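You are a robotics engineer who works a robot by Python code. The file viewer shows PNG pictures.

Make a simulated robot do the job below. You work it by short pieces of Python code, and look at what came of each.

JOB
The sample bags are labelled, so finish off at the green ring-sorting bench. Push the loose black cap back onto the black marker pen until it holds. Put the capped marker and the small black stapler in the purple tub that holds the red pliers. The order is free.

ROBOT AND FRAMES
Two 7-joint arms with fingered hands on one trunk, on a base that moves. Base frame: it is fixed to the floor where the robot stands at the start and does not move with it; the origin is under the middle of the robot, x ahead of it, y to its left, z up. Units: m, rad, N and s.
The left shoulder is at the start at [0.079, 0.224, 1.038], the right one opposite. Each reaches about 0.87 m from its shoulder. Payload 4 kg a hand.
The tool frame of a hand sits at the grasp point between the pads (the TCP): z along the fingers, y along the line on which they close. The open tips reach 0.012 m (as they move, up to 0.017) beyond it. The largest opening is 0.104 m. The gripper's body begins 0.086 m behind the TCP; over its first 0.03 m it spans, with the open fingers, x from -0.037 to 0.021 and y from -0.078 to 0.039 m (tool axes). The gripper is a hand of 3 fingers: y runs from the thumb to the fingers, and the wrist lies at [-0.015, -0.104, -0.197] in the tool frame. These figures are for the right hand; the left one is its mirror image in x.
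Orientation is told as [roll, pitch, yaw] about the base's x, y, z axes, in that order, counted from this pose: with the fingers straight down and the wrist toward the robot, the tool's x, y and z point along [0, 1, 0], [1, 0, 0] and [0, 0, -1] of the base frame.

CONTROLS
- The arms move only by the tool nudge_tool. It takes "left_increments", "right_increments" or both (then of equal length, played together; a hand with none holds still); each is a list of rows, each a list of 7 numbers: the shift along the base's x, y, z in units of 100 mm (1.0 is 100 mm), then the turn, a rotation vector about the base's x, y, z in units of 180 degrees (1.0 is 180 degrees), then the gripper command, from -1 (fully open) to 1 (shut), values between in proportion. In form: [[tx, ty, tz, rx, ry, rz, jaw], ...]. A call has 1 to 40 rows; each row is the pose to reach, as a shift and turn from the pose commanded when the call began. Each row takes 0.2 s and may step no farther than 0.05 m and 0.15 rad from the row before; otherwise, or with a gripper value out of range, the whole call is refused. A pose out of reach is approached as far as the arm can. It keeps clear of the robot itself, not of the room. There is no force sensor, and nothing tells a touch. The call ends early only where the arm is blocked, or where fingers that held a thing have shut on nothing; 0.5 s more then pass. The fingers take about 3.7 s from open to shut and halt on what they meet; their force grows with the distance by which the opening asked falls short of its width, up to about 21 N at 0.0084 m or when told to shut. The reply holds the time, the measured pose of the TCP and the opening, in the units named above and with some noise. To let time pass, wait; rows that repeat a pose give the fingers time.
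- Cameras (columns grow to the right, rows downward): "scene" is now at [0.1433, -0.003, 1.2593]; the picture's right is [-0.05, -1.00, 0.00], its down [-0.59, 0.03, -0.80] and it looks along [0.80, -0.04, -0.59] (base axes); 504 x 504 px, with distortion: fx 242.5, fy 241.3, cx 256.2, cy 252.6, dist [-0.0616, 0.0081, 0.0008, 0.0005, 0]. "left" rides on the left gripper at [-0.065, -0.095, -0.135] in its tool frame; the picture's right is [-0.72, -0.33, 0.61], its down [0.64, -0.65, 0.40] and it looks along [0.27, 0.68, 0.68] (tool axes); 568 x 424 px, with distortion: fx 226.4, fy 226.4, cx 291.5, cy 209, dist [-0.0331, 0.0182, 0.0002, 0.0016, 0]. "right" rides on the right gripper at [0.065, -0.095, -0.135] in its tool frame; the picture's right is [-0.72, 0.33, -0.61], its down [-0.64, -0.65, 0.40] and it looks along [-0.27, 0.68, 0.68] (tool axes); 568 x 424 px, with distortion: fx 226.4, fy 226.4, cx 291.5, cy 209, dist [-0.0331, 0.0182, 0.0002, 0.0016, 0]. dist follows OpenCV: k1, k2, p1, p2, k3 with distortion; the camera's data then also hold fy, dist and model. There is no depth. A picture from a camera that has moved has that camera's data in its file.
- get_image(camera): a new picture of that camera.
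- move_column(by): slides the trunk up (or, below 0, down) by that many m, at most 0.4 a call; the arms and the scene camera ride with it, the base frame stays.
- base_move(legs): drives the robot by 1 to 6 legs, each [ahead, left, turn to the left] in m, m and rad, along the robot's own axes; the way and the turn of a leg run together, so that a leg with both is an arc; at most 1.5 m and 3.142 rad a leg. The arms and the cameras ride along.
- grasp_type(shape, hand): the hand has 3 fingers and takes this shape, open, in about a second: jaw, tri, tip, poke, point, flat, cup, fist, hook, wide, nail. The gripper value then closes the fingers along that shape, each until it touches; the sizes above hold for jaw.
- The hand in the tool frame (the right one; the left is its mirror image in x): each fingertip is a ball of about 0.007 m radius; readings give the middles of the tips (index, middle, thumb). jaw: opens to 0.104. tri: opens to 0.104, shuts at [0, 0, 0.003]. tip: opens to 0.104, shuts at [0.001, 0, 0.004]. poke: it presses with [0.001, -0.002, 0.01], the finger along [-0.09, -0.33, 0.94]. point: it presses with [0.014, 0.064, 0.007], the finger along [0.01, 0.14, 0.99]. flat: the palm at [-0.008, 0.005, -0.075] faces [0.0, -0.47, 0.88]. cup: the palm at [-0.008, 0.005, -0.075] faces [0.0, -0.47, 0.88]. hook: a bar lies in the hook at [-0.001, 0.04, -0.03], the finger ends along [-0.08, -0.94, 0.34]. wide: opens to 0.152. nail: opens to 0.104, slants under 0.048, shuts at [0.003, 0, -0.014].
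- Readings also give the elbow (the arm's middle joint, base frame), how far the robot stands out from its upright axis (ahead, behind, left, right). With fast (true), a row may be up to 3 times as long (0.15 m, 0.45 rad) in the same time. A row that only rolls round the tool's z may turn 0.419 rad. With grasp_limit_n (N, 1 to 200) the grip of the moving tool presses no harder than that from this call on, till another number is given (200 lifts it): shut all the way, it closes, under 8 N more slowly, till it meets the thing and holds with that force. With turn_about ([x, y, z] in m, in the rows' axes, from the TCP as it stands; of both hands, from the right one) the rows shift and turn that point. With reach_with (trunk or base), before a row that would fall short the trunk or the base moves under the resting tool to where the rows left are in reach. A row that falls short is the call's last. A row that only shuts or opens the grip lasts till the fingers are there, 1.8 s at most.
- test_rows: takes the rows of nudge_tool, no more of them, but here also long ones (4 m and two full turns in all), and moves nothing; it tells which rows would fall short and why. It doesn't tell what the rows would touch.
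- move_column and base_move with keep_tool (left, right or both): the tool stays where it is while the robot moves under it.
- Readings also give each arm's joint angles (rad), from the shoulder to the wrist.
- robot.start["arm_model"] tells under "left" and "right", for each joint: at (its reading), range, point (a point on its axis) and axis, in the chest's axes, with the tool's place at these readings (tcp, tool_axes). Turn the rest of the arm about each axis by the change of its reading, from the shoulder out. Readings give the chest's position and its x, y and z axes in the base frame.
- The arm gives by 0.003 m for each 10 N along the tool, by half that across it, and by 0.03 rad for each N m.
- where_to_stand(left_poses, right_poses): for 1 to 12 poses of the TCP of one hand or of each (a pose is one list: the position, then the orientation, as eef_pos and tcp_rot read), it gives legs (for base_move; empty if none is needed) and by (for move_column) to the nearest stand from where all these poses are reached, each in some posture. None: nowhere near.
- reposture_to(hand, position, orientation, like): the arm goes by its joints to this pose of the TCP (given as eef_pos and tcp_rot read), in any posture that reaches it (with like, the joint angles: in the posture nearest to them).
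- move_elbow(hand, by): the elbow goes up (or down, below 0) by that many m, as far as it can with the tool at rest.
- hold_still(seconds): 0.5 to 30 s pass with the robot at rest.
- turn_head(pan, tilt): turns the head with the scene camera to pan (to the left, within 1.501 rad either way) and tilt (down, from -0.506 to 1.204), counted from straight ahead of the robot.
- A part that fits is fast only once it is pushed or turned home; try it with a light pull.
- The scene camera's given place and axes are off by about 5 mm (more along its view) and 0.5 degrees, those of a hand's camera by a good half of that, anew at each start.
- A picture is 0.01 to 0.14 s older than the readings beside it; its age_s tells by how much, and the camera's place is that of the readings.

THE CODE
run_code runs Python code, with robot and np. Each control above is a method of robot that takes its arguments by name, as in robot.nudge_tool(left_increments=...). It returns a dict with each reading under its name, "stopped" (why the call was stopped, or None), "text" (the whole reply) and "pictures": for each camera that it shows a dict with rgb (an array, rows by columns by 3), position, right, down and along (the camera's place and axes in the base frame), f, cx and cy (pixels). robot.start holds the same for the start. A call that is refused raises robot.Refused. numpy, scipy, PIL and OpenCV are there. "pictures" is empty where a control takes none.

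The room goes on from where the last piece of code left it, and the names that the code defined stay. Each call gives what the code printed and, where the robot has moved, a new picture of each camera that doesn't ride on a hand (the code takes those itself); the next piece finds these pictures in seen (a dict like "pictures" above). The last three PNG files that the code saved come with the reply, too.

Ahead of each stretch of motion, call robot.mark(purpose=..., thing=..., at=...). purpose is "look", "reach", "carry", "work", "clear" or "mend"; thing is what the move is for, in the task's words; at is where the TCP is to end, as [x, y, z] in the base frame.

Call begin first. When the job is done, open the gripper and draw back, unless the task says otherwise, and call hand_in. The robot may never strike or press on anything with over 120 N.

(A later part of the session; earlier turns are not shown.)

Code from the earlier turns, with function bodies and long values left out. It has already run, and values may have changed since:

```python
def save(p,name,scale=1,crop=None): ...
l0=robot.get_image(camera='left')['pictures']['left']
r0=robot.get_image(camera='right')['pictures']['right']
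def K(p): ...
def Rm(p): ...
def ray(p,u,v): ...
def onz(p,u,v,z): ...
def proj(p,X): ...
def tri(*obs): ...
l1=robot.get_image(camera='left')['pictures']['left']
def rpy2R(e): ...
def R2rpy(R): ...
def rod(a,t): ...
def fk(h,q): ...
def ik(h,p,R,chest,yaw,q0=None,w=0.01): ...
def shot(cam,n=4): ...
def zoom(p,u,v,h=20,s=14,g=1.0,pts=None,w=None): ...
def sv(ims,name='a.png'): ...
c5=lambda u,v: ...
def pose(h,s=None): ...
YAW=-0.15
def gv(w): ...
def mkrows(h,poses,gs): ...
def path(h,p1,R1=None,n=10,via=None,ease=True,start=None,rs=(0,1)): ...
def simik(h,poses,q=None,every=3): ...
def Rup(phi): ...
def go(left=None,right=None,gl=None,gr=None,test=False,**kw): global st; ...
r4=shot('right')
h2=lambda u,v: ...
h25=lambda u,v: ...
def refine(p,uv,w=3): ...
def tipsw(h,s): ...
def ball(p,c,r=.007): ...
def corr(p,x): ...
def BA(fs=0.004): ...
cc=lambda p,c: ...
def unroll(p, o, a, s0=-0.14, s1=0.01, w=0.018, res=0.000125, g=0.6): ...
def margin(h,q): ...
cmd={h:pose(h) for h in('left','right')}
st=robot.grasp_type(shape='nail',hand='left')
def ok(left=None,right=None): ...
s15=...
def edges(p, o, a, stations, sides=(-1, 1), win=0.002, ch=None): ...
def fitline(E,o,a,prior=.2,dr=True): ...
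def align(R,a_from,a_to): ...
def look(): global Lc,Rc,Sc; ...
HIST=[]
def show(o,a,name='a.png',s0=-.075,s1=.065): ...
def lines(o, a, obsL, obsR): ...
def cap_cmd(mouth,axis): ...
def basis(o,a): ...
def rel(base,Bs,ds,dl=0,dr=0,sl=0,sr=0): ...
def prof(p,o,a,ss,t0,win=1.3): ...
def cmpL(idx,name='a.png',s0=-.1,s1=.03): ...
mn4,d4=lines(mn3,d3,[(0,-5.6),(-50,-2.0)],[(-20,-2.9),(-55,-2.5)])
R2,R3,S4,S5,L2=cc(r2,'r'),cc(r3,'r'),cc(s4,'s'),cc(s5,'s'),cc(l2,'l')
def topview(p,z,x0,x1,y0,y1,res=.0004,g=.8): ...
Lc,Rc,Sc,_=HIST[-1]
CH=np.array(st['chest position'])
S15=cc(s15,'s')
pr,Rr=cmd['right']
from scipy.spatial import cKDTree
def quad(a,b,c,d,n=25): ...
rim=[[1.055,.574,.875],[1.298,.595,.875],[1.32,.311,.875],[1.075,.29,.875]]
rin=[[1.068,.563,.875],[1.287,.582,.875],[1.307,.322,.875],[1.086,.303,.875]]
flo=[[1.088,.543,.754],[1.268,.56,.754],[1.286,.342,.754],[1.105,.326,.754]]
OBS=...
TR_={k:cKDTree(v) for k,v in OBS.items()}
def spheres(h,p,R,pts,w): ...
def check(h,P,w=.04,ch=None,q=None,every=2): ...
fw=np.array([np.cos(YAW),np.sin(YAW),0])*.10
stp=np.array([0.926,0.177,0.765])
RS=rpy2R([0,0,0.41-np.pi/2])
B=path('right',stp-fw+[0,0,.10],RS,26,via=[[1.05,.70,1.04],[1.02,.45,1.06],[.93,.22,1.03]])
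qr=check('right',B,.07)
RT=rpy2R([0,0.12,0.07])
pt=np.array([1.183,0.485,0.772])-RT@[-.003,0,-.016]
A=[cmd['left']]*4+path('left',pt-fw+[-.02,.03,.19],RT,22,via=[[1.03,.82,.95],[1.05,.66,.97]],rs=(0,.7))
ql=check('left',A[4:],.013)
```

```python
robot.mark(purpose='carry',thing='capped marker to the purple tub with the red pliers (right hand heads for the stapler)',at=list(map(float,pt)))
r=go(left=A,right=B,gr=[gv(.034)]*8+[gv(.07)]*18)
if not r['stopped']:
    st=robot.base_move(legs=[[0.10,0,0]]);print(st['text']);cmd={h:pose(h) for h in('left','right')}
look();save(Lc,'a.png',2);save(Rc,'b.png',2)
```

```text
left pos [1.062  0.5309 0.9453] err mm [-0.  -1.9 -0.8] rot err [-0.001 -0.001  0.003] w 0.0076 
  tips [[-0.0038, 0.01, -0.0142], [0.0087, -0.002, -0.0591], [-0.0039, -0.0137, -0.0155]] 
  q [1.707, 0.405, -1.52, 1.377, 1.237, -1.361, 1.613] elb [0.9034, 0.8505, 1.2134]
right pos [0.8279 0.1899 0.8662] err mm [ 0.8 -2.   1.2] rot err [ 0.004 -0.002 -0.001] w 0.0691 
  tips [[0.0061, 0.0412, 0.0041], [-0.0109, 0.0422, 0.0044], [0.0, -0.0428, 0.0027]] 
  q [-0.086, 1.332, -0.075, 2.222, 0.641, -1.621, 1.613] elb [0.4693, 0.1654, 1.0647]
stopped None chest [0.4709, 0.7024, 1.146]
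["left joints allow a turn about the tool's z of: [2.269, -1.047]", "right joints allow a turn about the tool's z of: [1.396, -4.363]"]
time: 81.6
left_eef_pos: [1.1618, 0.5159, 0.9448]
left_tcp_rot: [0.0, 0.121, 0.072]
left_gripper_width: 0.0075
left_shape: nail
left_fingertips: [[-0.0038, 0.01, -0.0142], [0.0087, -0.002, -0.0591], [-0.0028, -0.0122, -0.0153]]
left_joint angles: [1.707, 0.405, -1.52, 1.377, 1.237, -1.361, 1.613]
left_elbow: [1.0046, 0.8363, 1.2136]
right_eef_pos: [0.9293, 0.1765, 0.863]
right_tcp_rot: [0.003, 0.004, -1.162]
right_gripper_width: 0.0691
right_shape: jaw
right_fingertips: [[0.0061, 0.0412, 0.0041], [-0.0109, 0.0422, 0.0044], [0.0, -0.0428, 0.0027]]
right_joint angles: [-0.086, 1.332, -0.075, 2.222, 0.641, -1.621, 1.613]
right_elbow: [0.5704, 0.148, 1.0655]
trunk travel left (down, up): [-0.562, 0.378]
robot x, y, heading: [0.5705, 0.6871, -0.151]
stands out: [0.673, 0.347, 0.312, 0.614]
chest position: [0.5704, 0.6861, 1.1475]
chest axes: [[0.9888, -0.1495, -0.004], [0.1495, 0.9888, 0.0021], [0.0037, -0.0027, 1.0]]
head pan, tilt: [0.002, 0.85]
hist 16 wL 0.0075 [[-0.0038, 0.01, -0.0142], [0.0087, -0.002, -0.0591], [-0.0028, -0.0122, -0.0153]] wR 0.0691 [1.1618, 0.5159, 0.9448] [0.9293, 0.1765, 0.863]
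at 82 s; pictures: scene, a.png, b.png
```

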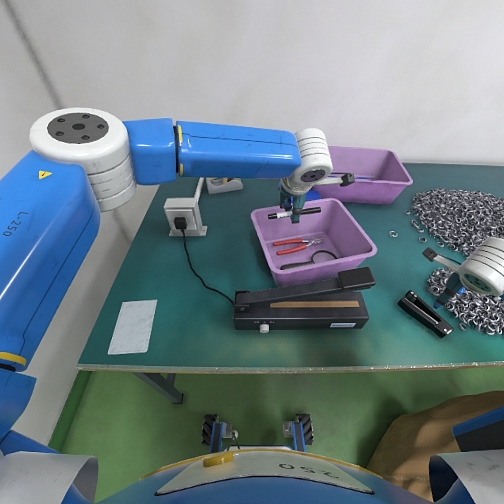

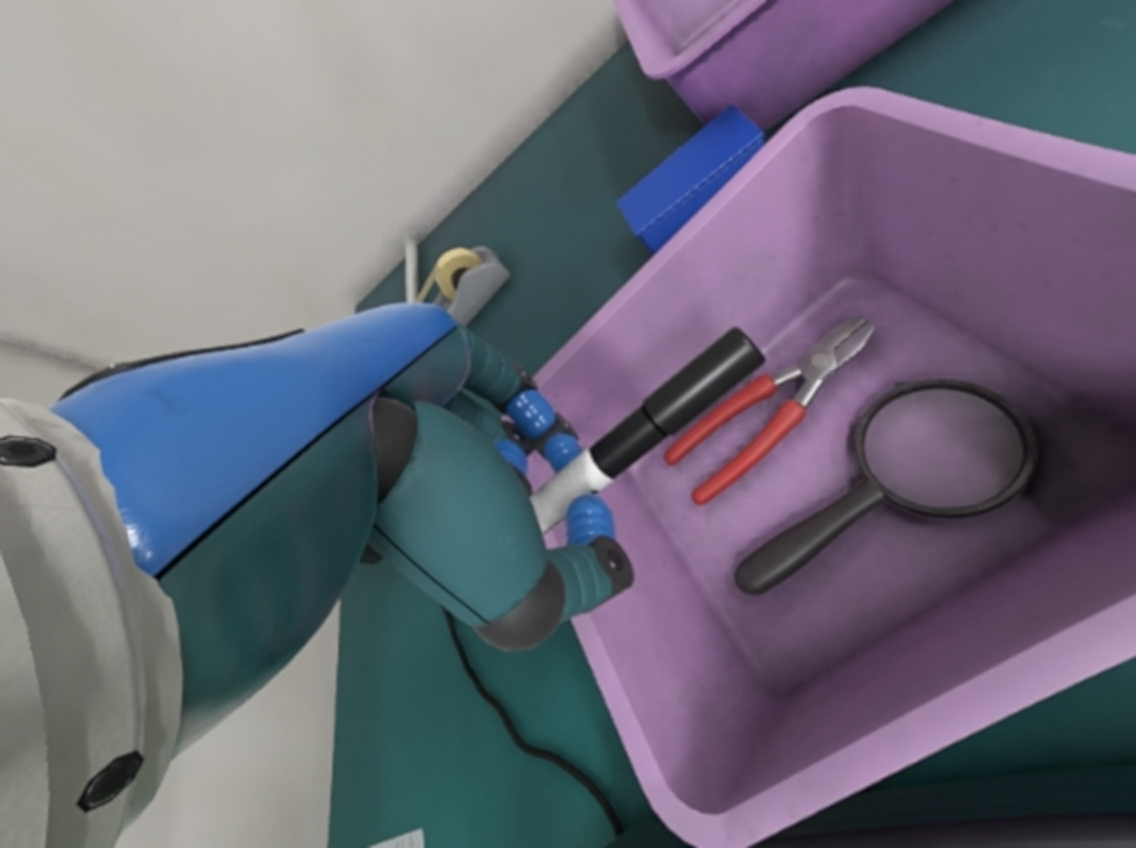

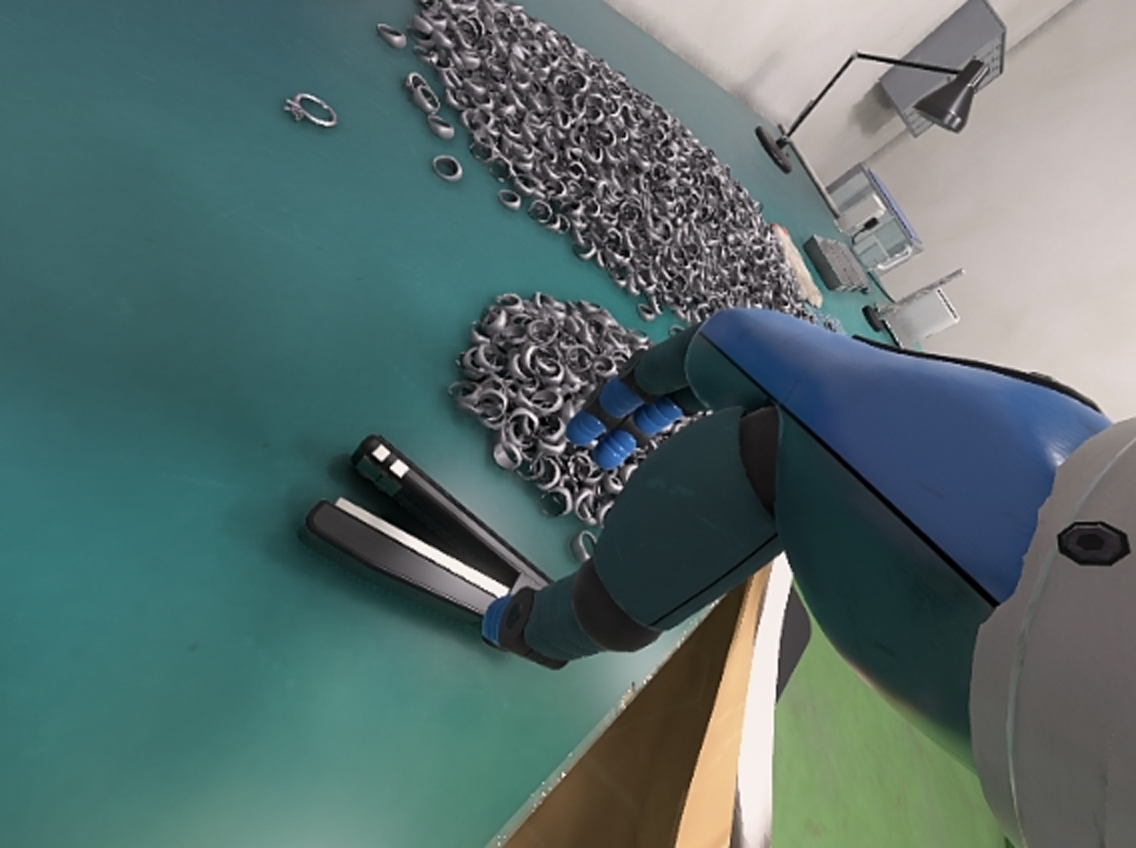

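```python
L16t,R16t=Lc,Rc
print('plier h',tri((R2,*h2(351,459)),(R3,*h2(407,385)),(Lc,*h2(669,461))))
print('plier h2',tri((R2,*h2(338,483)),(R3,*h2(392,412)),(Lc,*h2(697,500))))
print('mag',tri((R2,*h2(408,561)),(R3,*h2(485,520)),(Lc,*h2(943,447))))
print('mag handle',tri((R2,*h2(316,526)),(R3,*h2(367,466)),(Lc,*h2(755,576))))
print('floor corner',tri((R2,*h2(335,441)),(R3,*h2(390,361)),(Lc,*h2(634,472))))
print('rimFL',tri((R2,*h2(230,555)),(R3,*h2(260,483)),(Lc,*h2(700,850))),'rimBR',tri((R2,*h2(525,470)),(Lc,*h2(860,87))))
sv([topview(Lc,.759,1.06,1.32,.30,.59),topview(Rc,.777,.82,1.04,.08,.26,g=.55)],'a.png')
ce,e=tri((Lc,*h2(752,343)),(Sc,321,210));re_,e2=tri((Lc,*h2(598,465)),(Sc,291.5,213.5));p,R=pose('left');print(ce,e,re_,e2,R.T@(ce-p),R.T@(re_-p))
sv([zoom(Sc,295,212,20,14,.7,w=36)],'b.png')
```

```text
plier h (array([1.2471, 0.5274, 0.7695]), [0.0005, 0.0004, 0.0003])
plier h2 (array([1.208 , 0.5243, 0.7696]), [0.0007, 0.0008, 0.0002])
mag (array([1.1554, 0.3846, 0.7651]), [0.001, 0.0006, 0.0015])
mag handle (array([1.1444, 0.5168, 0.7682]), [0.0004, 0.0004, 0.0001])
floor corner (array([1.2571, 0.557 , 0.7734]), [0.002, 0.0018, 0.0018])
rimFL (array([1.0528, 0.5713, 0.8746]), [0.0026, 0.0014, 0.004]) rimBR (array([1.3251, 0.3004, 0.8639]), [0.005, 0.005])
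[1.1602 0.4375 0.97  ] [0.0018, 0.0018] [1.1726 0.5063 0.9531] [0.0021, 0.0021] [-0.078  -0.0102 -0.0242] [-0.0104  0.009  -0.0095]
at 82 s; pictures: a.png, b.png
```

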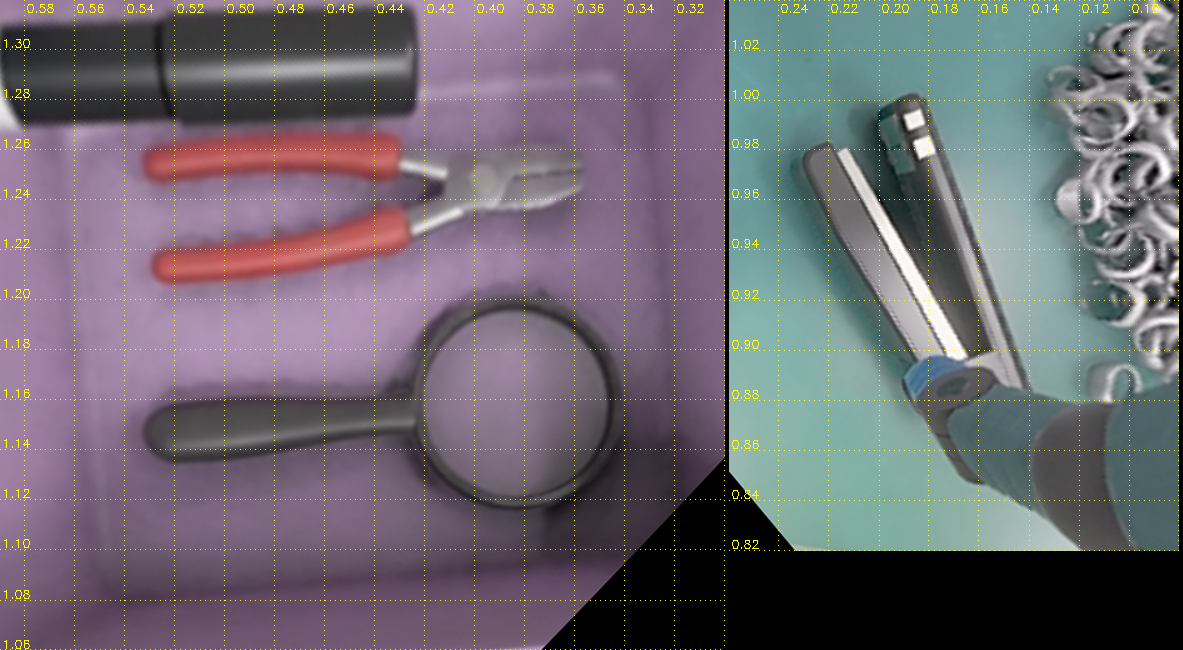

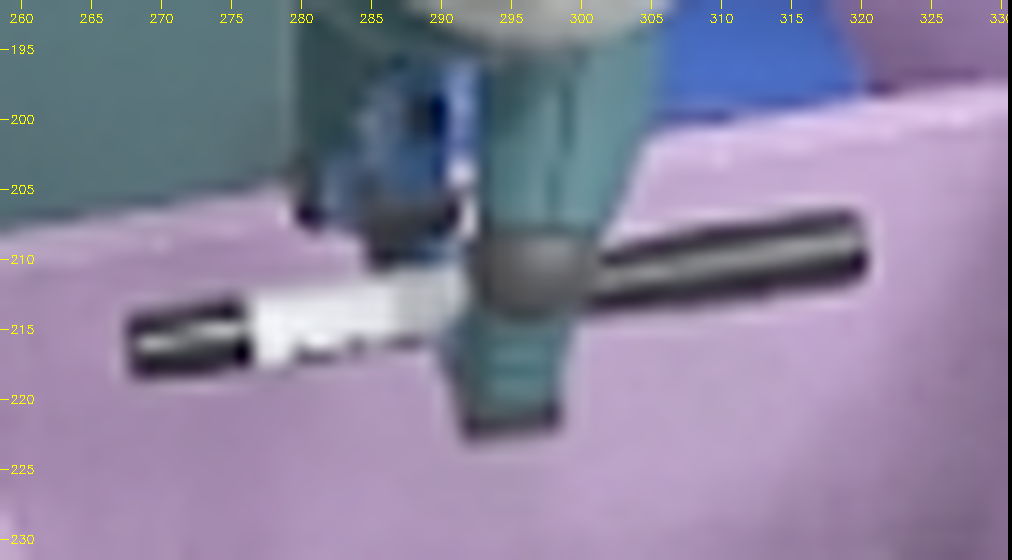

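```python
CH=np.array(st['chest position'])
RT=rpy2R([0,0.14,0.16]);pt=np.array([1.180,0.492,0.785])-RT@[-.003,-.001,-.0147]
A=path('left',pt,RT,11,via=[[1.185,0.487,0.92],[1.184,0.488,0.84]]);check('left',A,.024)
stp=np.array([0.927,0.177,0.7665]);B=path('right',stp,RS,11)
if ok(A,B):
    go(left=A,right=B,gr=gv(.064));look();save(Lc,'a.png',2);sv([zoom(Rc,260,240,90,4,.7,w=110),zoom(Sc,305,250,40,8,.7,w=35)],'b.png')
```

```text
0 [1.166 0.511 0.94 ] [ 1.69  0.38 -1.53  1.33  1.23 -1.35  1.6 ] 0.0 elb [1.   0.82 1.21] {'sealer': (0.113, 3), 'tub': (0.069, 1)}
2 [1.174 0.501 0.92 ] [ 1.67  0.32 -1.54  1.24  1.22 -1.32  1.58] 0.0 elb [1.   0.81 1.19] {'sealer': (0.113, 3), 'tub': (0.064, 1)}
4 [1.18  0.493 0.885] [ 1.62  0.25 -1.57  1.14  1.2  -1.28  1.59] 0.0 elb [1.   0.79 1.17] {'sealer': (0.113, 3), 'tub': (0.054, 3)}
6 [1.182 0.491 0.841] [ 1.56  0.19 -1.61  1.06  1.16 -1.23  1.61] 0.0 elb [0.99 0.78 1.14] {'sealer': (0.106, 3), 'tub': (0.044, 3)}
8 [1.18  0.492 0.799] [ 1.49  0.14 -1.64  0.99  1.12 -1.18  1.63] 0.0 elb [0.99 0.77 1.12] {'sealer': (0.088, 33), 'tub': (0.037, 4)}
10 [1.178 0.495 0.77 ] [ 1.45  0.11 -1.67  0.94  1.1  -1.15  1.64] 0.0 elb [0.98 0.77 1.1 ] {'sealer': (0.066, 24), 'tub': (0.031, 3)}
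left pos [1.1779 0.4944 0.7724] err mm [-0.6 -0.4  2.1] rot err [-0.001 -0.003 -0.001] w 0.0075 
  tips [[-0.0038, 0.01, -0.0142], [0.0087, -0.002, -0.0591], [-0.0039, -0.0133, -0.0151]] 
  q [1.452, 0.113, -1.646, 0.96, 1.082, -1.168, 1.649] elb [0.9839, 0.7743, 1.1018]
right pos [0.9242 0.1766 0.7682] err mm [-2.8 -0.4  1.7] rot err [-0.005 -0.    -0.003] w 0.0632 
  tips [[0.0062, 0.0389, 0.0047], [-0.0099, 0.039, 0.0021], [0.0004, -0.0399, 0.0037]] 
  q [-0.094, 1.182, -0.279, 2.094, 0.394, -1.489, 1.639] elb [0.5662, 0.1661, 1.0189]
stopped None chest [0.5697, 0.6879, 1.1466]
["left joints allow a turn about the tool's z of: [1.745, -0.349]", "right joints allow a turn about the tool's z of: [1.396, -1.222]"]
hist 17 wL 0.0075 [[-0.0038, 0.01, -0.0142], [0.0087, -0.002, -0.0591], [-0.0039, -0.0133, -0.0151]] wR 0.0632 [1.1779, 0.4944, 0.7724] [0.9242, 0.1766, 0.7682]
at 84 s; pictures: scene, a.png, b.png
```

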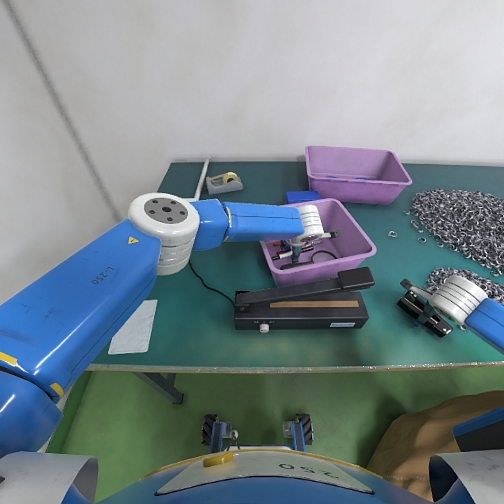

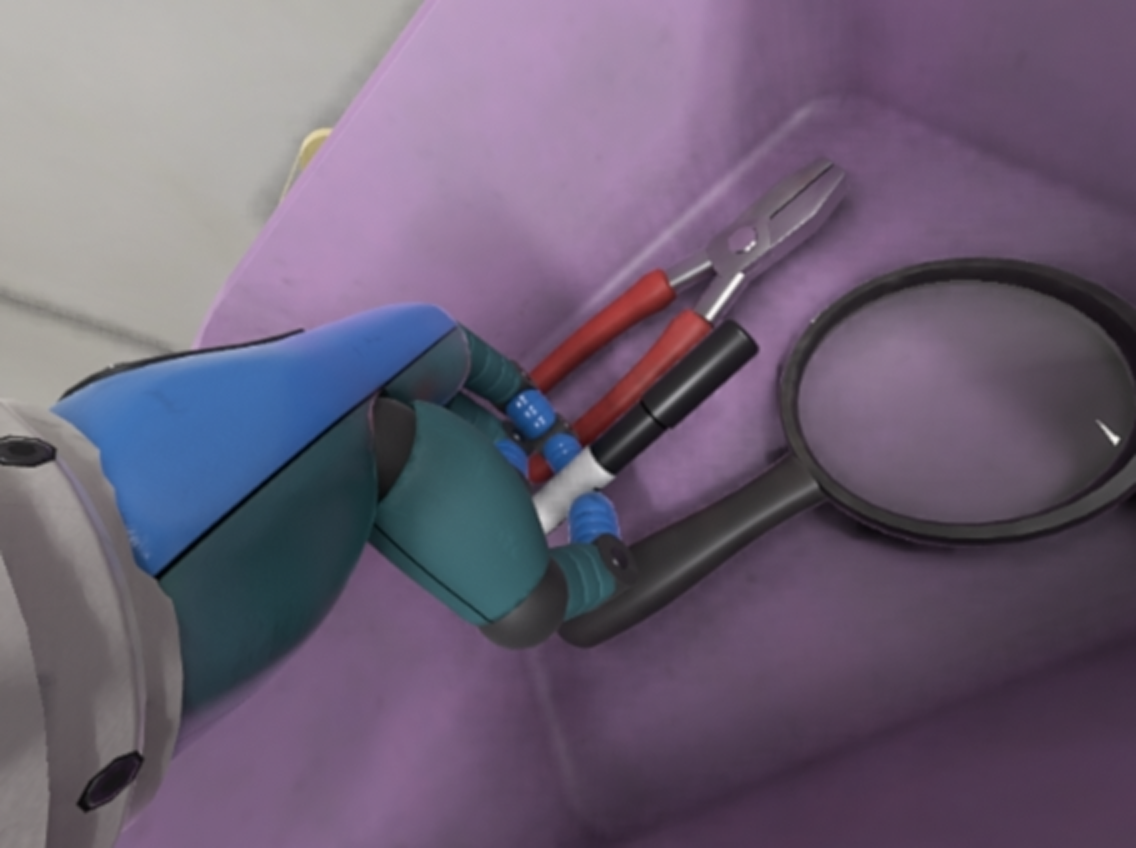

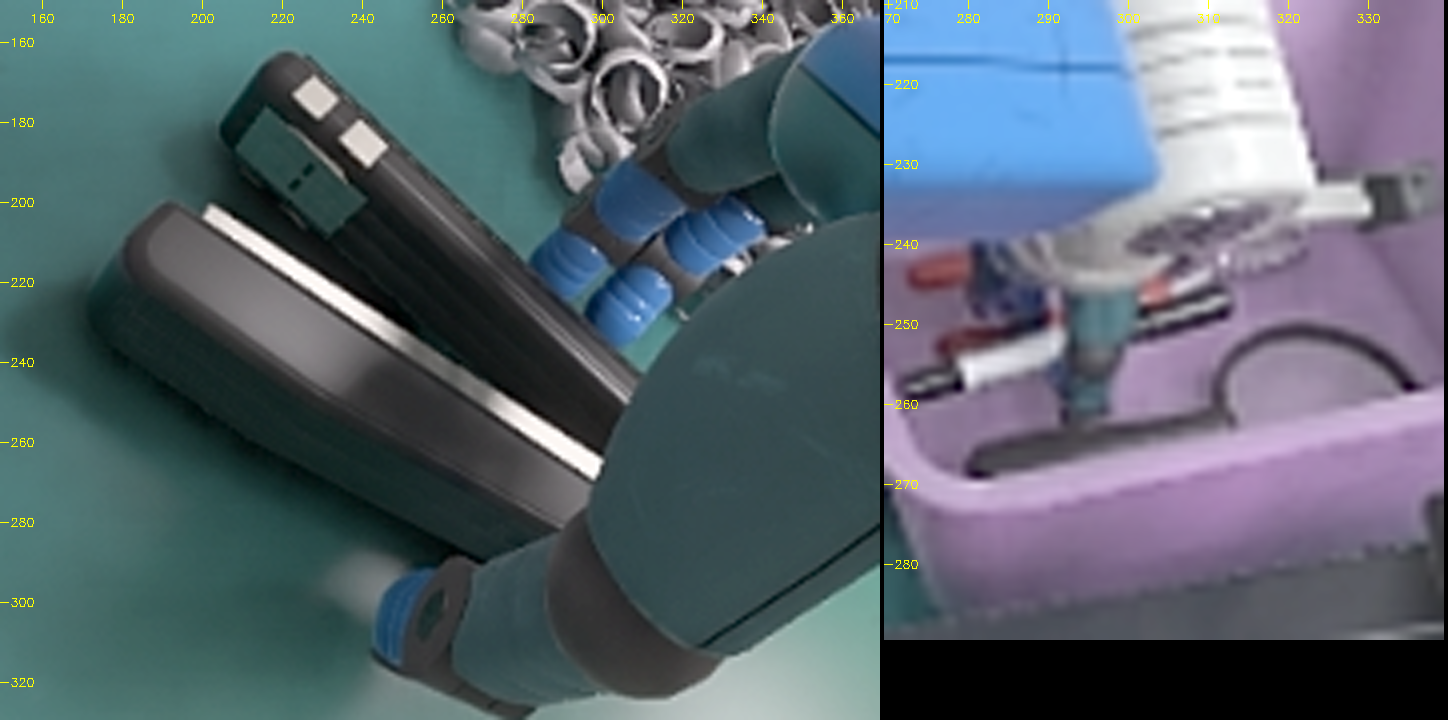

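```python
pt2=pt+[0,0,-.004];pup=np.array([1.17,0.505,0.90])
robot.mark(purpose='clear',thing='capped marker in the purple tub (right hand takes the stapler)',at=list(map(float,pup)))
A=[(pt2,RT)]*3+path('left',pup,RT,6,via=[pt2+[0,0,.07]],start=(pt2,RT));stp2=stp+[.002,0,-.001];B=[(stp2,RS)]*9
go(left=A,right=B,gl=[1]+[gv(.024)]*8,gr=[gv(.064)]+[1]*8,grasp_limit_n=12);look();save(Lc,'a.png',2);sv([zoom(Rc,260,240,90,4,.7,w=110),zoom(Sc,305,250,40,8,.7,w=35)],'b.png')
```

```text
left pos [1.1682 0.5056 0.9008] err mm [-1.8  0.6  0.8] rot err [-0.001 -0.003 -0.001] w 0.025 
  tips [[-0.0017, 0.0192, -0.014], [0.0092, -0.0043, -0.0476], [-0.0019, -0.0205, -0.0148]] 
  q [1.644, 0.307, -1.548, 1.246, 1.208, -1.344, 1.665] elb [1.0019, 0.8139, 1.1835]
right pos [0.9267 0.1768 0.7672] err mm [-2.3 -0.2  1.7] rot err [-0.005 -0.    -0.003] w 0.0353 
  tips [[0.0058, 0.0233, 0.0041], [-0.0116, 0.0228, 0.003], [0.0006, -0.0254, 0.0013]] 
  q [-0.086, 1.175, -0.286, 2.087, 0.389, -1.489, 1.637] elb [0.5673, 0.1651, 1.0153]
stopped None chest [0.5699, 0.6879, 1.1471]
["left joints allow a turn about the tool's z of: [2.094, -0.698]", "right joints allow a turn about the tool's z of: [1.571, -1.222]"]
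hist 18 wL 0.025 [[-0.0017, 0.0192, -0.014], [0.0092, -0.0043, -0.0476], [-0.0019, -0.0205, -0.0148]] wR 0.0353 [1.1682, 0.5056, 0.9008] [0.9267, 0.1768, 0.7672]
at 88 s; pictures: scene, a.png, b.png
```

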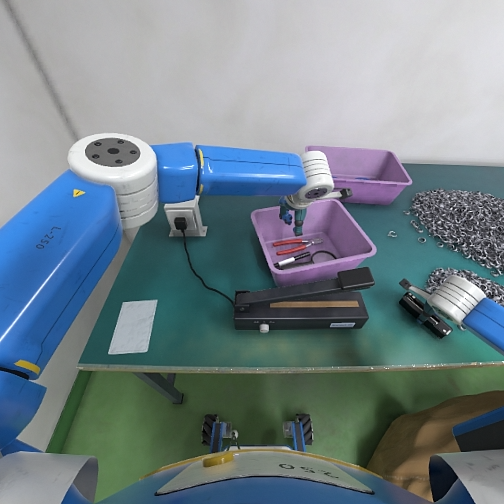

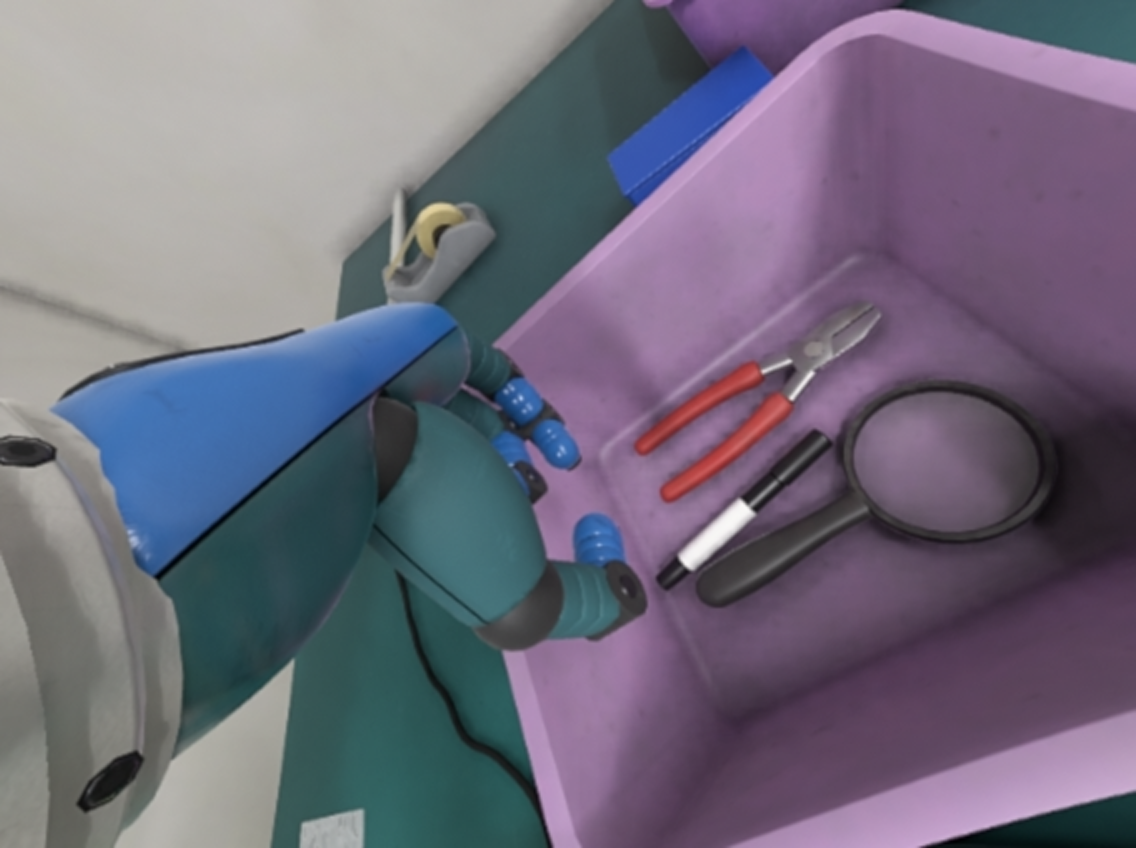

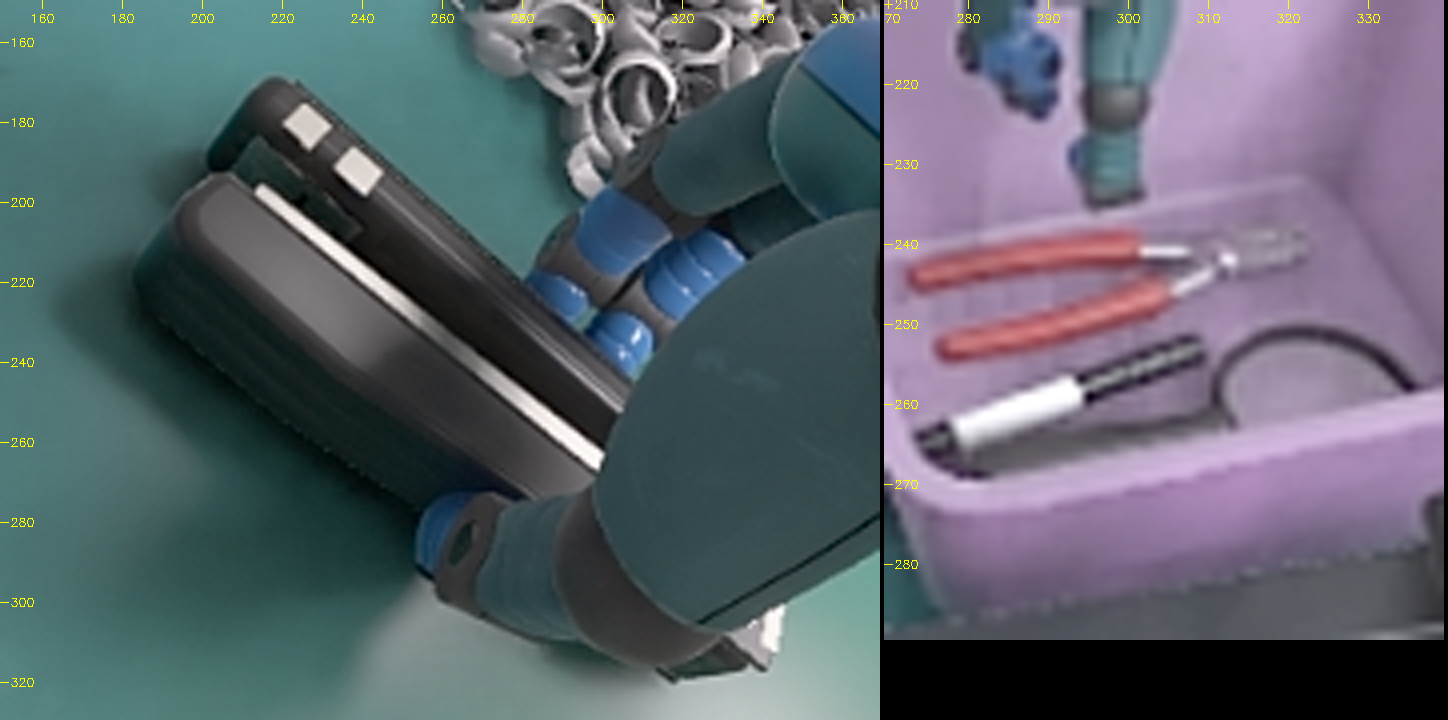

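```python
L18=Lc
RP=rpy2R([0,0,-1.35]);pp=np.array([1.188,0.458,0.7945])
B1=path('right',stp2+[0.004,0,.025],RS,3,ease=False)
B=path('right',pp+[0,0,.03],RP,22,via=[stp2+[0.02,0,.2],[1.08,.2,1.02],[1.19,.40,1.03],pp+[0,0,.17]],start=B1[-1])
def stap_clear(P):
    out=[]
    for p,R in P:
        C=p+np.array([[x,y,.017] for x in(-.062,-.03,0,.035,.072) for y in(-.028,0,.028)])@R.T;out.append(min(T.query(C)[0].min() for T in TR_.values()))
    print(np.round(out,3))
stap_clear(B);check('right',B1+B,.04)
print('higher');check('right',B1+B+[(pp,RP)],.056,ch=CH+[0,0,.12],every=30);print('same');check('right',B1+B+[(pp,RP)],.056,every=30)
A=path('left',[1.08,0.90,0.96],rpy2R([0,0,-0.3]),16,via=[[1.165,.52,.99],[1.13,.72,.98]]);check('left',A,.03,every=3)
```

```text
[0.122 0.112 0.095 0.078 0.066 0.061 0.066 0.078 0.09  0.098 0.093 0.09
 0.094 0.085 0.075 0.063 0.052 0.038 0.032 0.028 0.024 0.022]
0 [0.93  0.177 0.774] [-0.07  1.16 -0.28  2.08  0.4  -1.5   1.62] 0.0 elb [0.57 0.16 1.01] {'sealer': (0.068, 24), 'tub': (0.107, 10)}
2 [0.933 0.177 0.79 ] [-0.06  1.18 -0.25  2.1   0.43 -1.53  1.61] 0.0 elb [0.58 0.16 1.02] {'sealer': (0.071, 10), 'tub': (0.11, 10)}
4 [0.941 0.178 0.837] [-0.01  1.22 -0.19  2.15  0.53 -1.63  1.59] 0.0 elb [0.59 0.15 1.03] {'sealer': (0.076, 10), 'tub': (0.128, 10)}
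6 [0.961 0.184 0.888] [ 0.13  1.24 -0.16  2.15  0.62 -1.76  1.56] 0.0 elb [0.62 0.15 1.04] {'sealer': (0.099, 10), 'tub': (0.136, 3)}
8 [0.995 0.201 0.935] [ 0.36  1.19 -0.23  2.1   0.67 -1.91  1.55] 0.0 elb [0.67 0.15 1.05] {'sealer': (0.112, 4), 'tub': (0.115, 2)}
10 [1.04  0.234 0.97 ] [ 0.66  1.15 -0.43  2.    0.72 -2.01  1.62] 0.0 elb [0.73 0.16 1.07] {'sealer': (0.095, 3), 'tub': (0.099, 2)}
12 [1.087 0.28  0.99 ] [ 0.98  1.11 -0.74  1.87  0.83 -2.01  1.77] 0.0 elb [0.79 0.18 1.12] {'sealer': (0.1, 3), 'tub': (0.104, 2)}
14 [1.129 0.334 0.991] [ 1.19  0.97 -0.93  1.72  0.88 -2.01  1.87] 0.0 elb [0.84 0.22 1.13] {'sealer': (0.128, 3), 'tub': (0.104, 0)}
16 [1.16  0.384 0.976] [ 1.26  0.81 -1.02  1.57  0.86 -2.01  1.94] 0.0 elb [0.88 0.27 1.13] {'sealer': (0.15, 3), 'tub': (0.099, 1)}
18 [1.178 0.423 0.945] [ 1.27  0.67 -1.07  1.45  0.82 -1.98  1.99] 0.0 elb [0.9  0.3  1.12] {'sealer': (0.134, 25), 'tub': (0.098, 1)}
20 [1.186 0.446 0.905] [ 1.25  0.58 -1.11  1.37  0.79 -1.94  2.04] 0.0 elb [0.91 0.33 1.1 ] {'sealer': (0.106, 25), 'tub': (0.069, 3)}
22 [1.188 0.456 0.862] [ 1.21  0.52 -1.15  1.3   0.75 -1.89  2.08] 0.0 elb [0.91 0.34 1.08] {'sealer': (0.081, 27), 'tub': (0.045, 3)}
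24 [1.188 0.458 0.824] [ 1.17  0.48 -1.19  1.24  0.73 -1.82  2.11] 0.0 elb [0.91 0.35 1.06] {'sealer': (0.061, 27), 'tub': (0.033, 4)}
higher
0 [0.93  0.177 0.774] [-0.04  0.98 -0.47  1.8   0.17 -1.29  1.66] 0.0 elb [0.58 0.2  1.08] {'sealer': (0.068, 24), 'tub': (0.107, 10)}
25 [1.188 0.458 0.794] [ 0.88  0.17 -0.87  0.82  0.19 -1.58  1.94] 0.0 elb [0.87 0.42 1.08] {'sealer': (0.072, 29), 'tub': (0.02, 4)}
same
0 [0.93  0.177 0.774] [-0.07  1.16 -0.28  2.08  0.4  -1.5   1.62] 0.0 elb [0.57 0.16 1.01] {'sealer': (0.068, 24), 'tub': (0.107, 10)}
25 [1.188 0.458 0.794] [ 1.15  0.46 -1.23  1.19  0.72 -1.76  2.12] 0.0 elb [0.91 0.35 1.05] {'sealer': (0.046, 27), 'tub': (0.02, 4)}
0 [1.169 0.507 0.91 ] [ 1.65  0.32 -1.54  1.25  1.21 -1.34  1.64] 0.0 elb [1.   0.81 1.19] {'sealer': (0.103, 3), 'tub': (0.051, 1)}
3 [1.163 0.535 0.943] [ 1.68  0.46 -1.53  1.44  1.21 -1.34  1.61] 0.0 elb [1.01 0.85 1.21] {'sealer': (0.111, 3), 'tub': (0.059, 1)}
6 [1.149 0.607 0.967] [ 1.68  0.73 -1.52  1.75  1.18 -1.31  1.58] 0.0 elb [1.   0.94 1.24] {'sealer': (0.126, 3), 'tub': (0.08, 0)}
9 [1.126 0.715 0.973] [ 1.63  1.11 -1.54  2.08  1.12 -1.2   1.47] 0.0 elb [0.96 1.05 1.25] {'sealer': (0.142, 2), 'tub': (0.147, 0)}
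12 [1.1   0.824 0.968] [ 1.55  1.51 -1.58  2.29  1.08 -1.    1.24] 0.0 elb [0.87 1.14 1.25] {'sealer': (0.191, 2), 'tub': (0.241, 0)}
15 [1.08 0.9  0.96] [ 1.49  1.78 -1.63  2.36  1.12 -0.81  0.98] 0.0 elb [0.79 1.18 1.25] {'sealer': (0.24, 0), 'tub': (0.307, 5)}
at 88 s; pictures: none, as the robot has not moved
```

```python
A=path('left',[1.09,0.86,0.96],rpy2R([0,0,-0.3]),16,via=[[1.165,.52,.99],[1.13,.70,.98]])
robot.mark(purpose='carry',thing='small black stapler to the purple tub with the red pliers',at=list(map(float,pp)))
if ok(A+[A[-1]]*7,B1+B[:-2]):
    go(left=A[:3],right=B1);look();sv([zoom(HIST[-2][1],260,240,90,3,.7,w=110),zoom(Rc,260,240,90,3,.7,w=110)],'b.png')
```

```text
left pos [1.1647 0.5206 0.9345] err mm [-1.5  0.1  2.4] rot err [-0.003 -0.006  0.004] w 0.025 
  tips [[-0.0017, 0.0192, -0.014], [0.0092, -0.0043, -0.0476], [-0.0019, -0.0205, -0.0148]] 
  q [1.677, 0.407, -1.52, 1.379, 1.208, -1.363, 1.639] elb [1.0037, 0.8372, 1.2016]
right pos [0.9305 0.1763 0.7922] err mm [-2.5 -0.7  1.7] rot err [-0.005 -0.    -0.003] w 0.0349 
  tips [[0.0058, 0.0233, 0.0041], [-0.0116, 0.0228, 0.003], [0.0017, -0.0254, 0.003]] 
  q [-0.065, 1.22, -0.255, 2.124, 0.454, -1.529, 1.635] elb [0.5685, 0.1578, 1.0287]
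stopped None chest [0.5715, 0.6866, 1.1464]
["left joints allow a turn about the tool's z of: [2.269, -1.047]", "right joints allow a turn about the tool's z of: [1.396, -1.222]"]
hist 19 wL 0.025 [[-0.0017, 0.0192, -0.014], [0.0092, -0.0043, -0.0476], [-0.0019, -0.0205, -0.0148]] wR 0.0349 [1.1647, 0.5206, 0.9345] [0.9305, 0.1763, 0.7922]
at 90 s; pictures: scene, b.png
```

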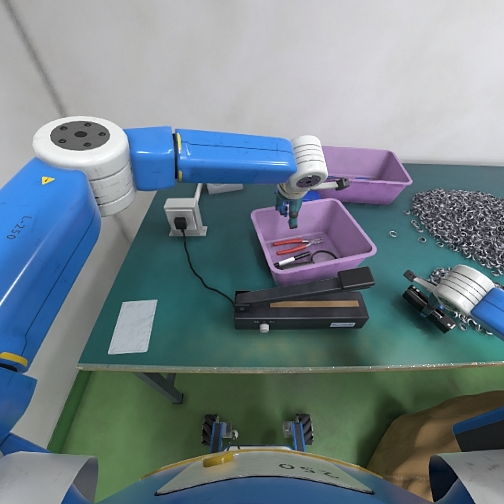

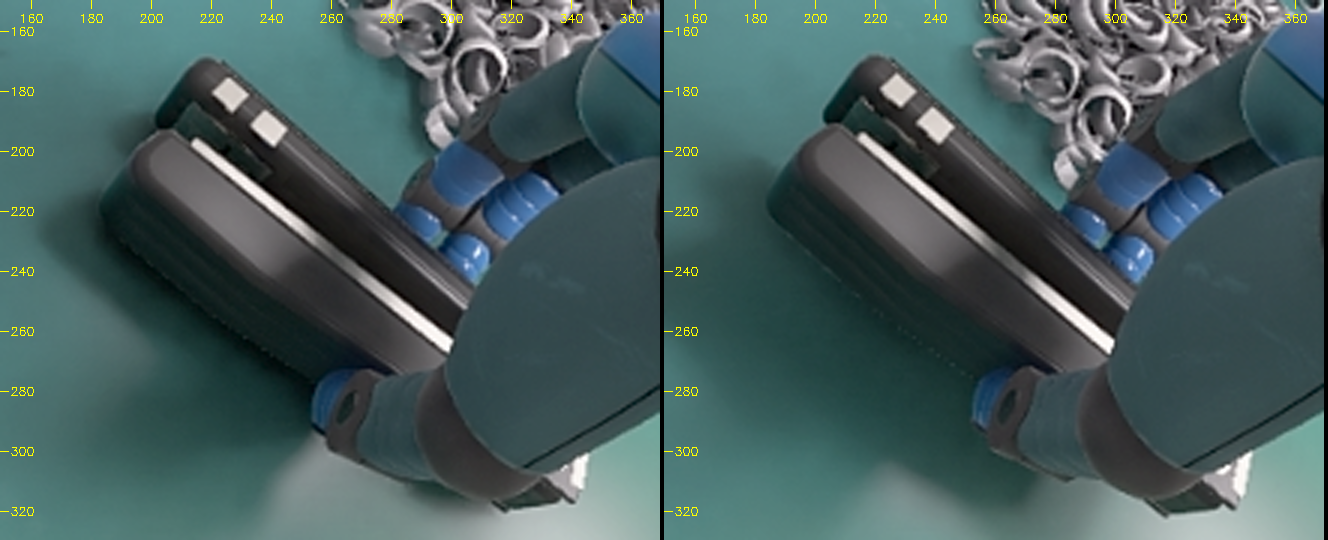

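```python
go(left=A[3:]+[A[-1]]*7,right=B[:-2]);look();save(Rc,'a.png',2);sv([zoom(Sc,320,240,90,5,.7,w=110)],'b.png')
check('right',path('right',pp,RP,4),.056)
```

```text
left pos [1.0882 0.8611 0.9615] err mm [-1.8  1.1  1.5] rot err [-0.003 -0.002 -0.   ] w 0.025 
  tips [[-0.0017, 0.0192, -0.014], [0.0092, -0.0043, -0.0476], [-0.0019, -0.0205, -0.0148]] 
  q [1.525, 1.658, -1.6, 2.356, 1.075, -0.89, 1.117] elb [0.8289, 1.1716, 1.2508]
right pos [1.185  0.4569 0.8644] err mm [-2.9  0.9  2.4] rot err [-0.003 -0.002  0.002] w 0.0349 
  tips [[0.0058, 0.0233, 0.0041], [-0.0116, 0.0228, 0.003], [0.0001, -0.0252, 0.0032]] 
  q [1.384, 0.602, -1.422, 1.354, 1.014, -1.758, 2.215] elb [0.918, 0.3354, 1.1318]
stopped None chest [0.5712, 0.6903, 1.145]
["left joints allow a turn about the tool's z of: [3.84, -1.92]", "right joints allow a turn about the tool's z of: [1.047, -3.491]"]
hist 20 wL 0.025 [[-0.0017, 0.0192, -0.014], [0.0092, -0.0043, -0.0476], [-0.0019, -0.0205, -0.0148]] wR 0.0349 [1.0882, 0.8611, 0.9615] [1.185, 0.4569, 0.8644]
0 [1.188 0.456 0.848] [ 1.36  0.57 -1.44  1.3   1.   -1.73  2.21] 0.0 elb [0.92 0.34 1.12] {'sealer': (0.106, 28), 'tub': (0.032, 4)}
2 [1.188 0.458 0.808] [ 1.31  0.52 -1.47  1.23  0.97 -1.67  2.23] 0.0 elb [0.92 0.35 1.1 ] {'sealer': (0.081, 28), 'tub': (0.023, 4)}
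3 [1.188 0.458 0.794] [ 1.3   0.5  -1.48  1.21  0.96 -1.65  2.23] 0.0 elb [0.92 0.36 1.09] {'sealer': (0.072, 28), 'tub': (0.02, 4)}
at 95 s; pictures: scene, a.png, b.png
```

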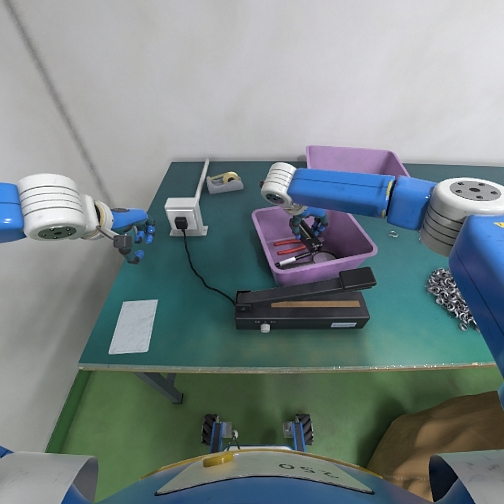

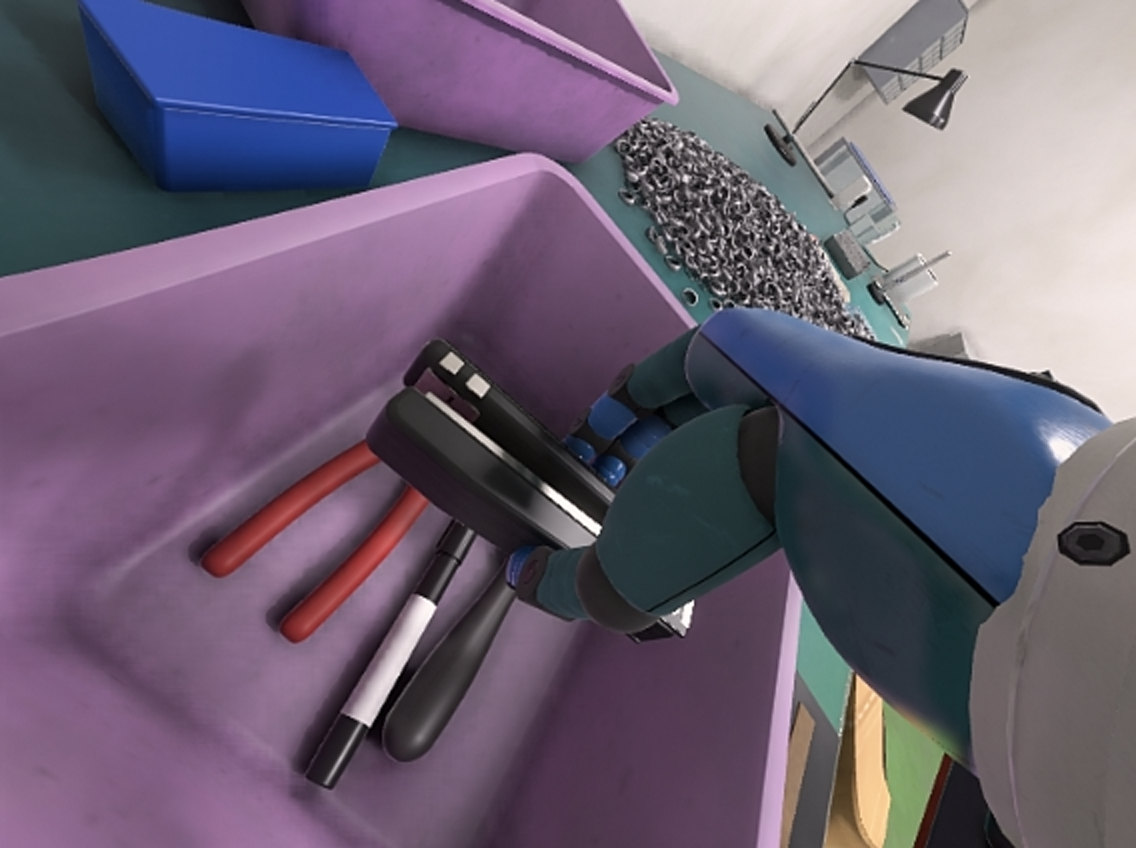

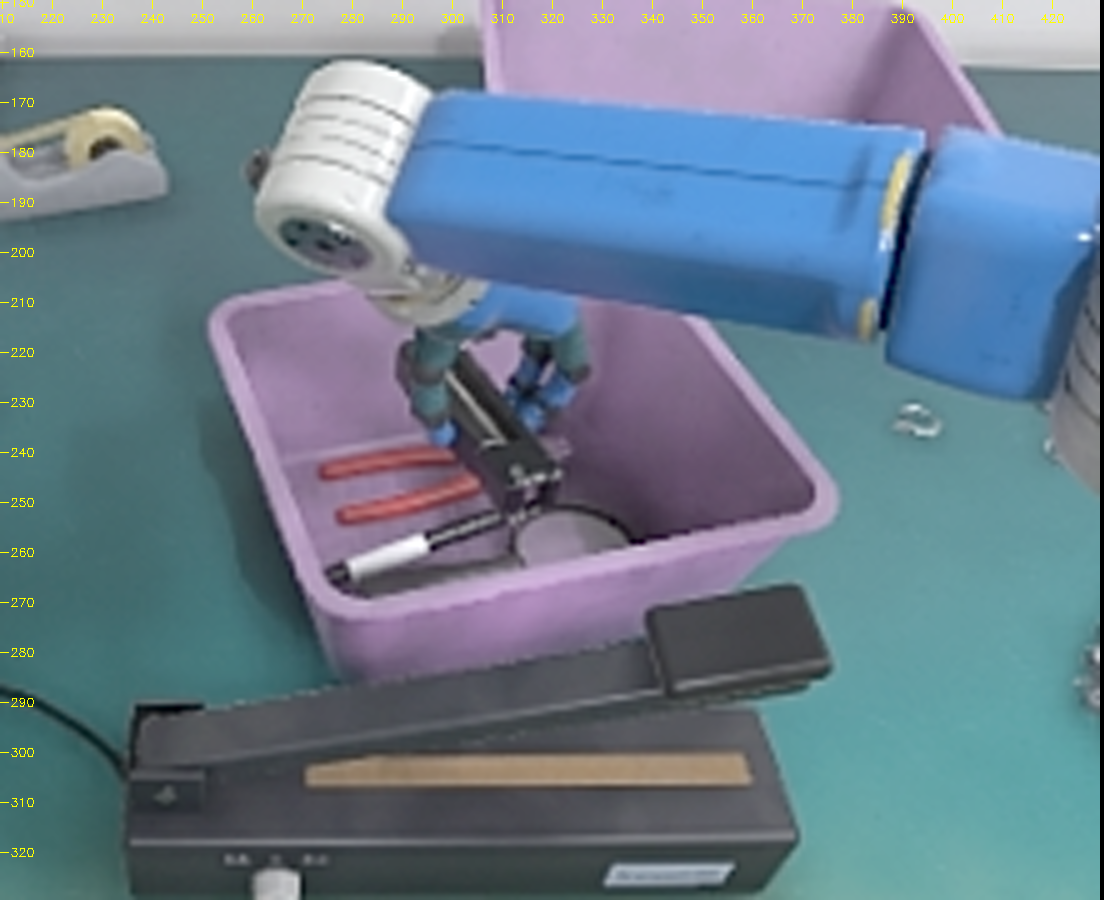

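```python
print('plier end',tri((Rc,*h2(215,565)),(L18,*h2(645,446))))
print('plier end2',tri((Rc,*h2(295,629)),(L18,*h2(671,491))))
print('mag end',tri((Rc,*h2(408,735)),(L18,*h2(718,586))))
print('marker end',tri((Rc,*h2(319,780)),(L18,*h2(663,582))))
print('label',tri((Rc,*h2(424,603)),(L18,*h2(746,506))))
```

```text
plier end (array([1.2539, 0.5291, 0.7537]), [0.0022, 0.0022])
plier end2 (array([1.2119, 0.5243, 0.7569]), [0.0024, 0.0024])
mag end (array([1.1435, 0.5212, 0.7604]), [0.0027, 0.0027])
marker end (array([1.1602, 0.5526, 0.7606]), [0.0012, 0.0012])
label (array([1.1787, 0.4816, 0.7637]), [0.0008, 0.0008])
at 95 s; pictures: none, as the robot has not moved
```

```python
L17=HIST[17][0]
print('pivot',tri((L16t,*h2(819,361)),(L17,*h2(743,240)),(L18,*h2(814,349))),tri((L16t,*h2(819,361)),(L17,*h2(743,240)),(L18,*h2(814,349)),(HIST[18][2],313,241.7)))
print('red end',tri((L16t,*h2(797,405)),(L17,*h2(701,318)),(L18,*h2(784,398))))
print('mag end',tri((L16t,*h2(755,576)),(L17,*h2(587,622)),(L18,*h2(718,586)),(Rc,*h2(408,735)),(R3,*h2(367,466)),(R2,*h2(316,526))))
print('mag end R',tri((Rc,*h2(408,735)),(R3,*h2(367,466)),(R2,*h2(316,526))))
print('plier R',tri((Rc,*h2(215,565)),(R3,*h2(410,386)),(R2,*h2(354,460))),tri((Rc,*h2(295,629)),(R3,*h2(396,414)),(R2,*h2(341,484))))
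```

```text
pivot (array([1.2449, 0.3981, 0.7657]), [0.0005, 0.0003, 0.0002]) (array([1.2424, 0.3976, 0.7681]), [0.0018, 0.0006, 0.0014, 0.0036])
red end (array([1.2298, 0.4281, 0.7594]), [0.0004, 0.0007, 0.0003])
mag end (array([1.1442, 0.5185, 0.7646]), [0.0013, 0.0024, 0.0007, 0.0054, 0.0024, 0.0022])
mag end R (array([1.1443, 0.5192, 0.767 ]), [0.0049, 0.0023, 0.0027])
plier R (array([1.2524, 0.5259, 0.7604]), [0.0055, 0.0024, 0.0032]) (array([1.2111, 0.5222, 0.7633]), [0.0048, 0.0022, 0.0028])
at 95 s; pictures: none, as the robot has not moved
```

```python
pp=np.array([1.192,0.462,0.7855]);RP2=rpy2R([0,0,-1.40])
P=path('right',pp,RP2,7)
if ok(right=P):
    go(right=P);look();save(Rc,'a.png',2);sv([zoom(HIST[-2][1],260,240,90,3,.7,w=110),zoom(Rc,260,240,90,3,.7,w=110)],'c.png');sv([zoom(Sc,310,245,50,8,.7,w=70)],'b.png')
```

```text
right pos [1.1892 0.4616 0.7879] err mm [-2.8 -0.4  2.4] rot err [-0.008 -0.006 -0.001] w 0.0349 
  tips [[0.0063, 0.0231, 0.003], [-0.0116, 0.0228, 0.003], [-0.0013, -0.0252, 0.0027]] 
  q [1.29, 0.471, -1.471, 1.168, 0.951, -1.669, 2.271] elb [0.921, 0.3637, 1.0883]
stopped None chest [0.572, 0.6911, 1.1469]
["right joints allow a turn about the tool's z of: [0.698, -1.745]"]
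hist 21 wL 0.025 [[-0.0017, 0.0192, -0.014], [0.0092, -0.0043, -0.0476], [-0.0019, -0.0205, -0.0148]] wR 0.0349 [1.0884, 0.8612, 0.9616] [1.1892, 0.4616, 0.7879]
at 97 s; pictures: scene, a.png, c.png, b.png
```

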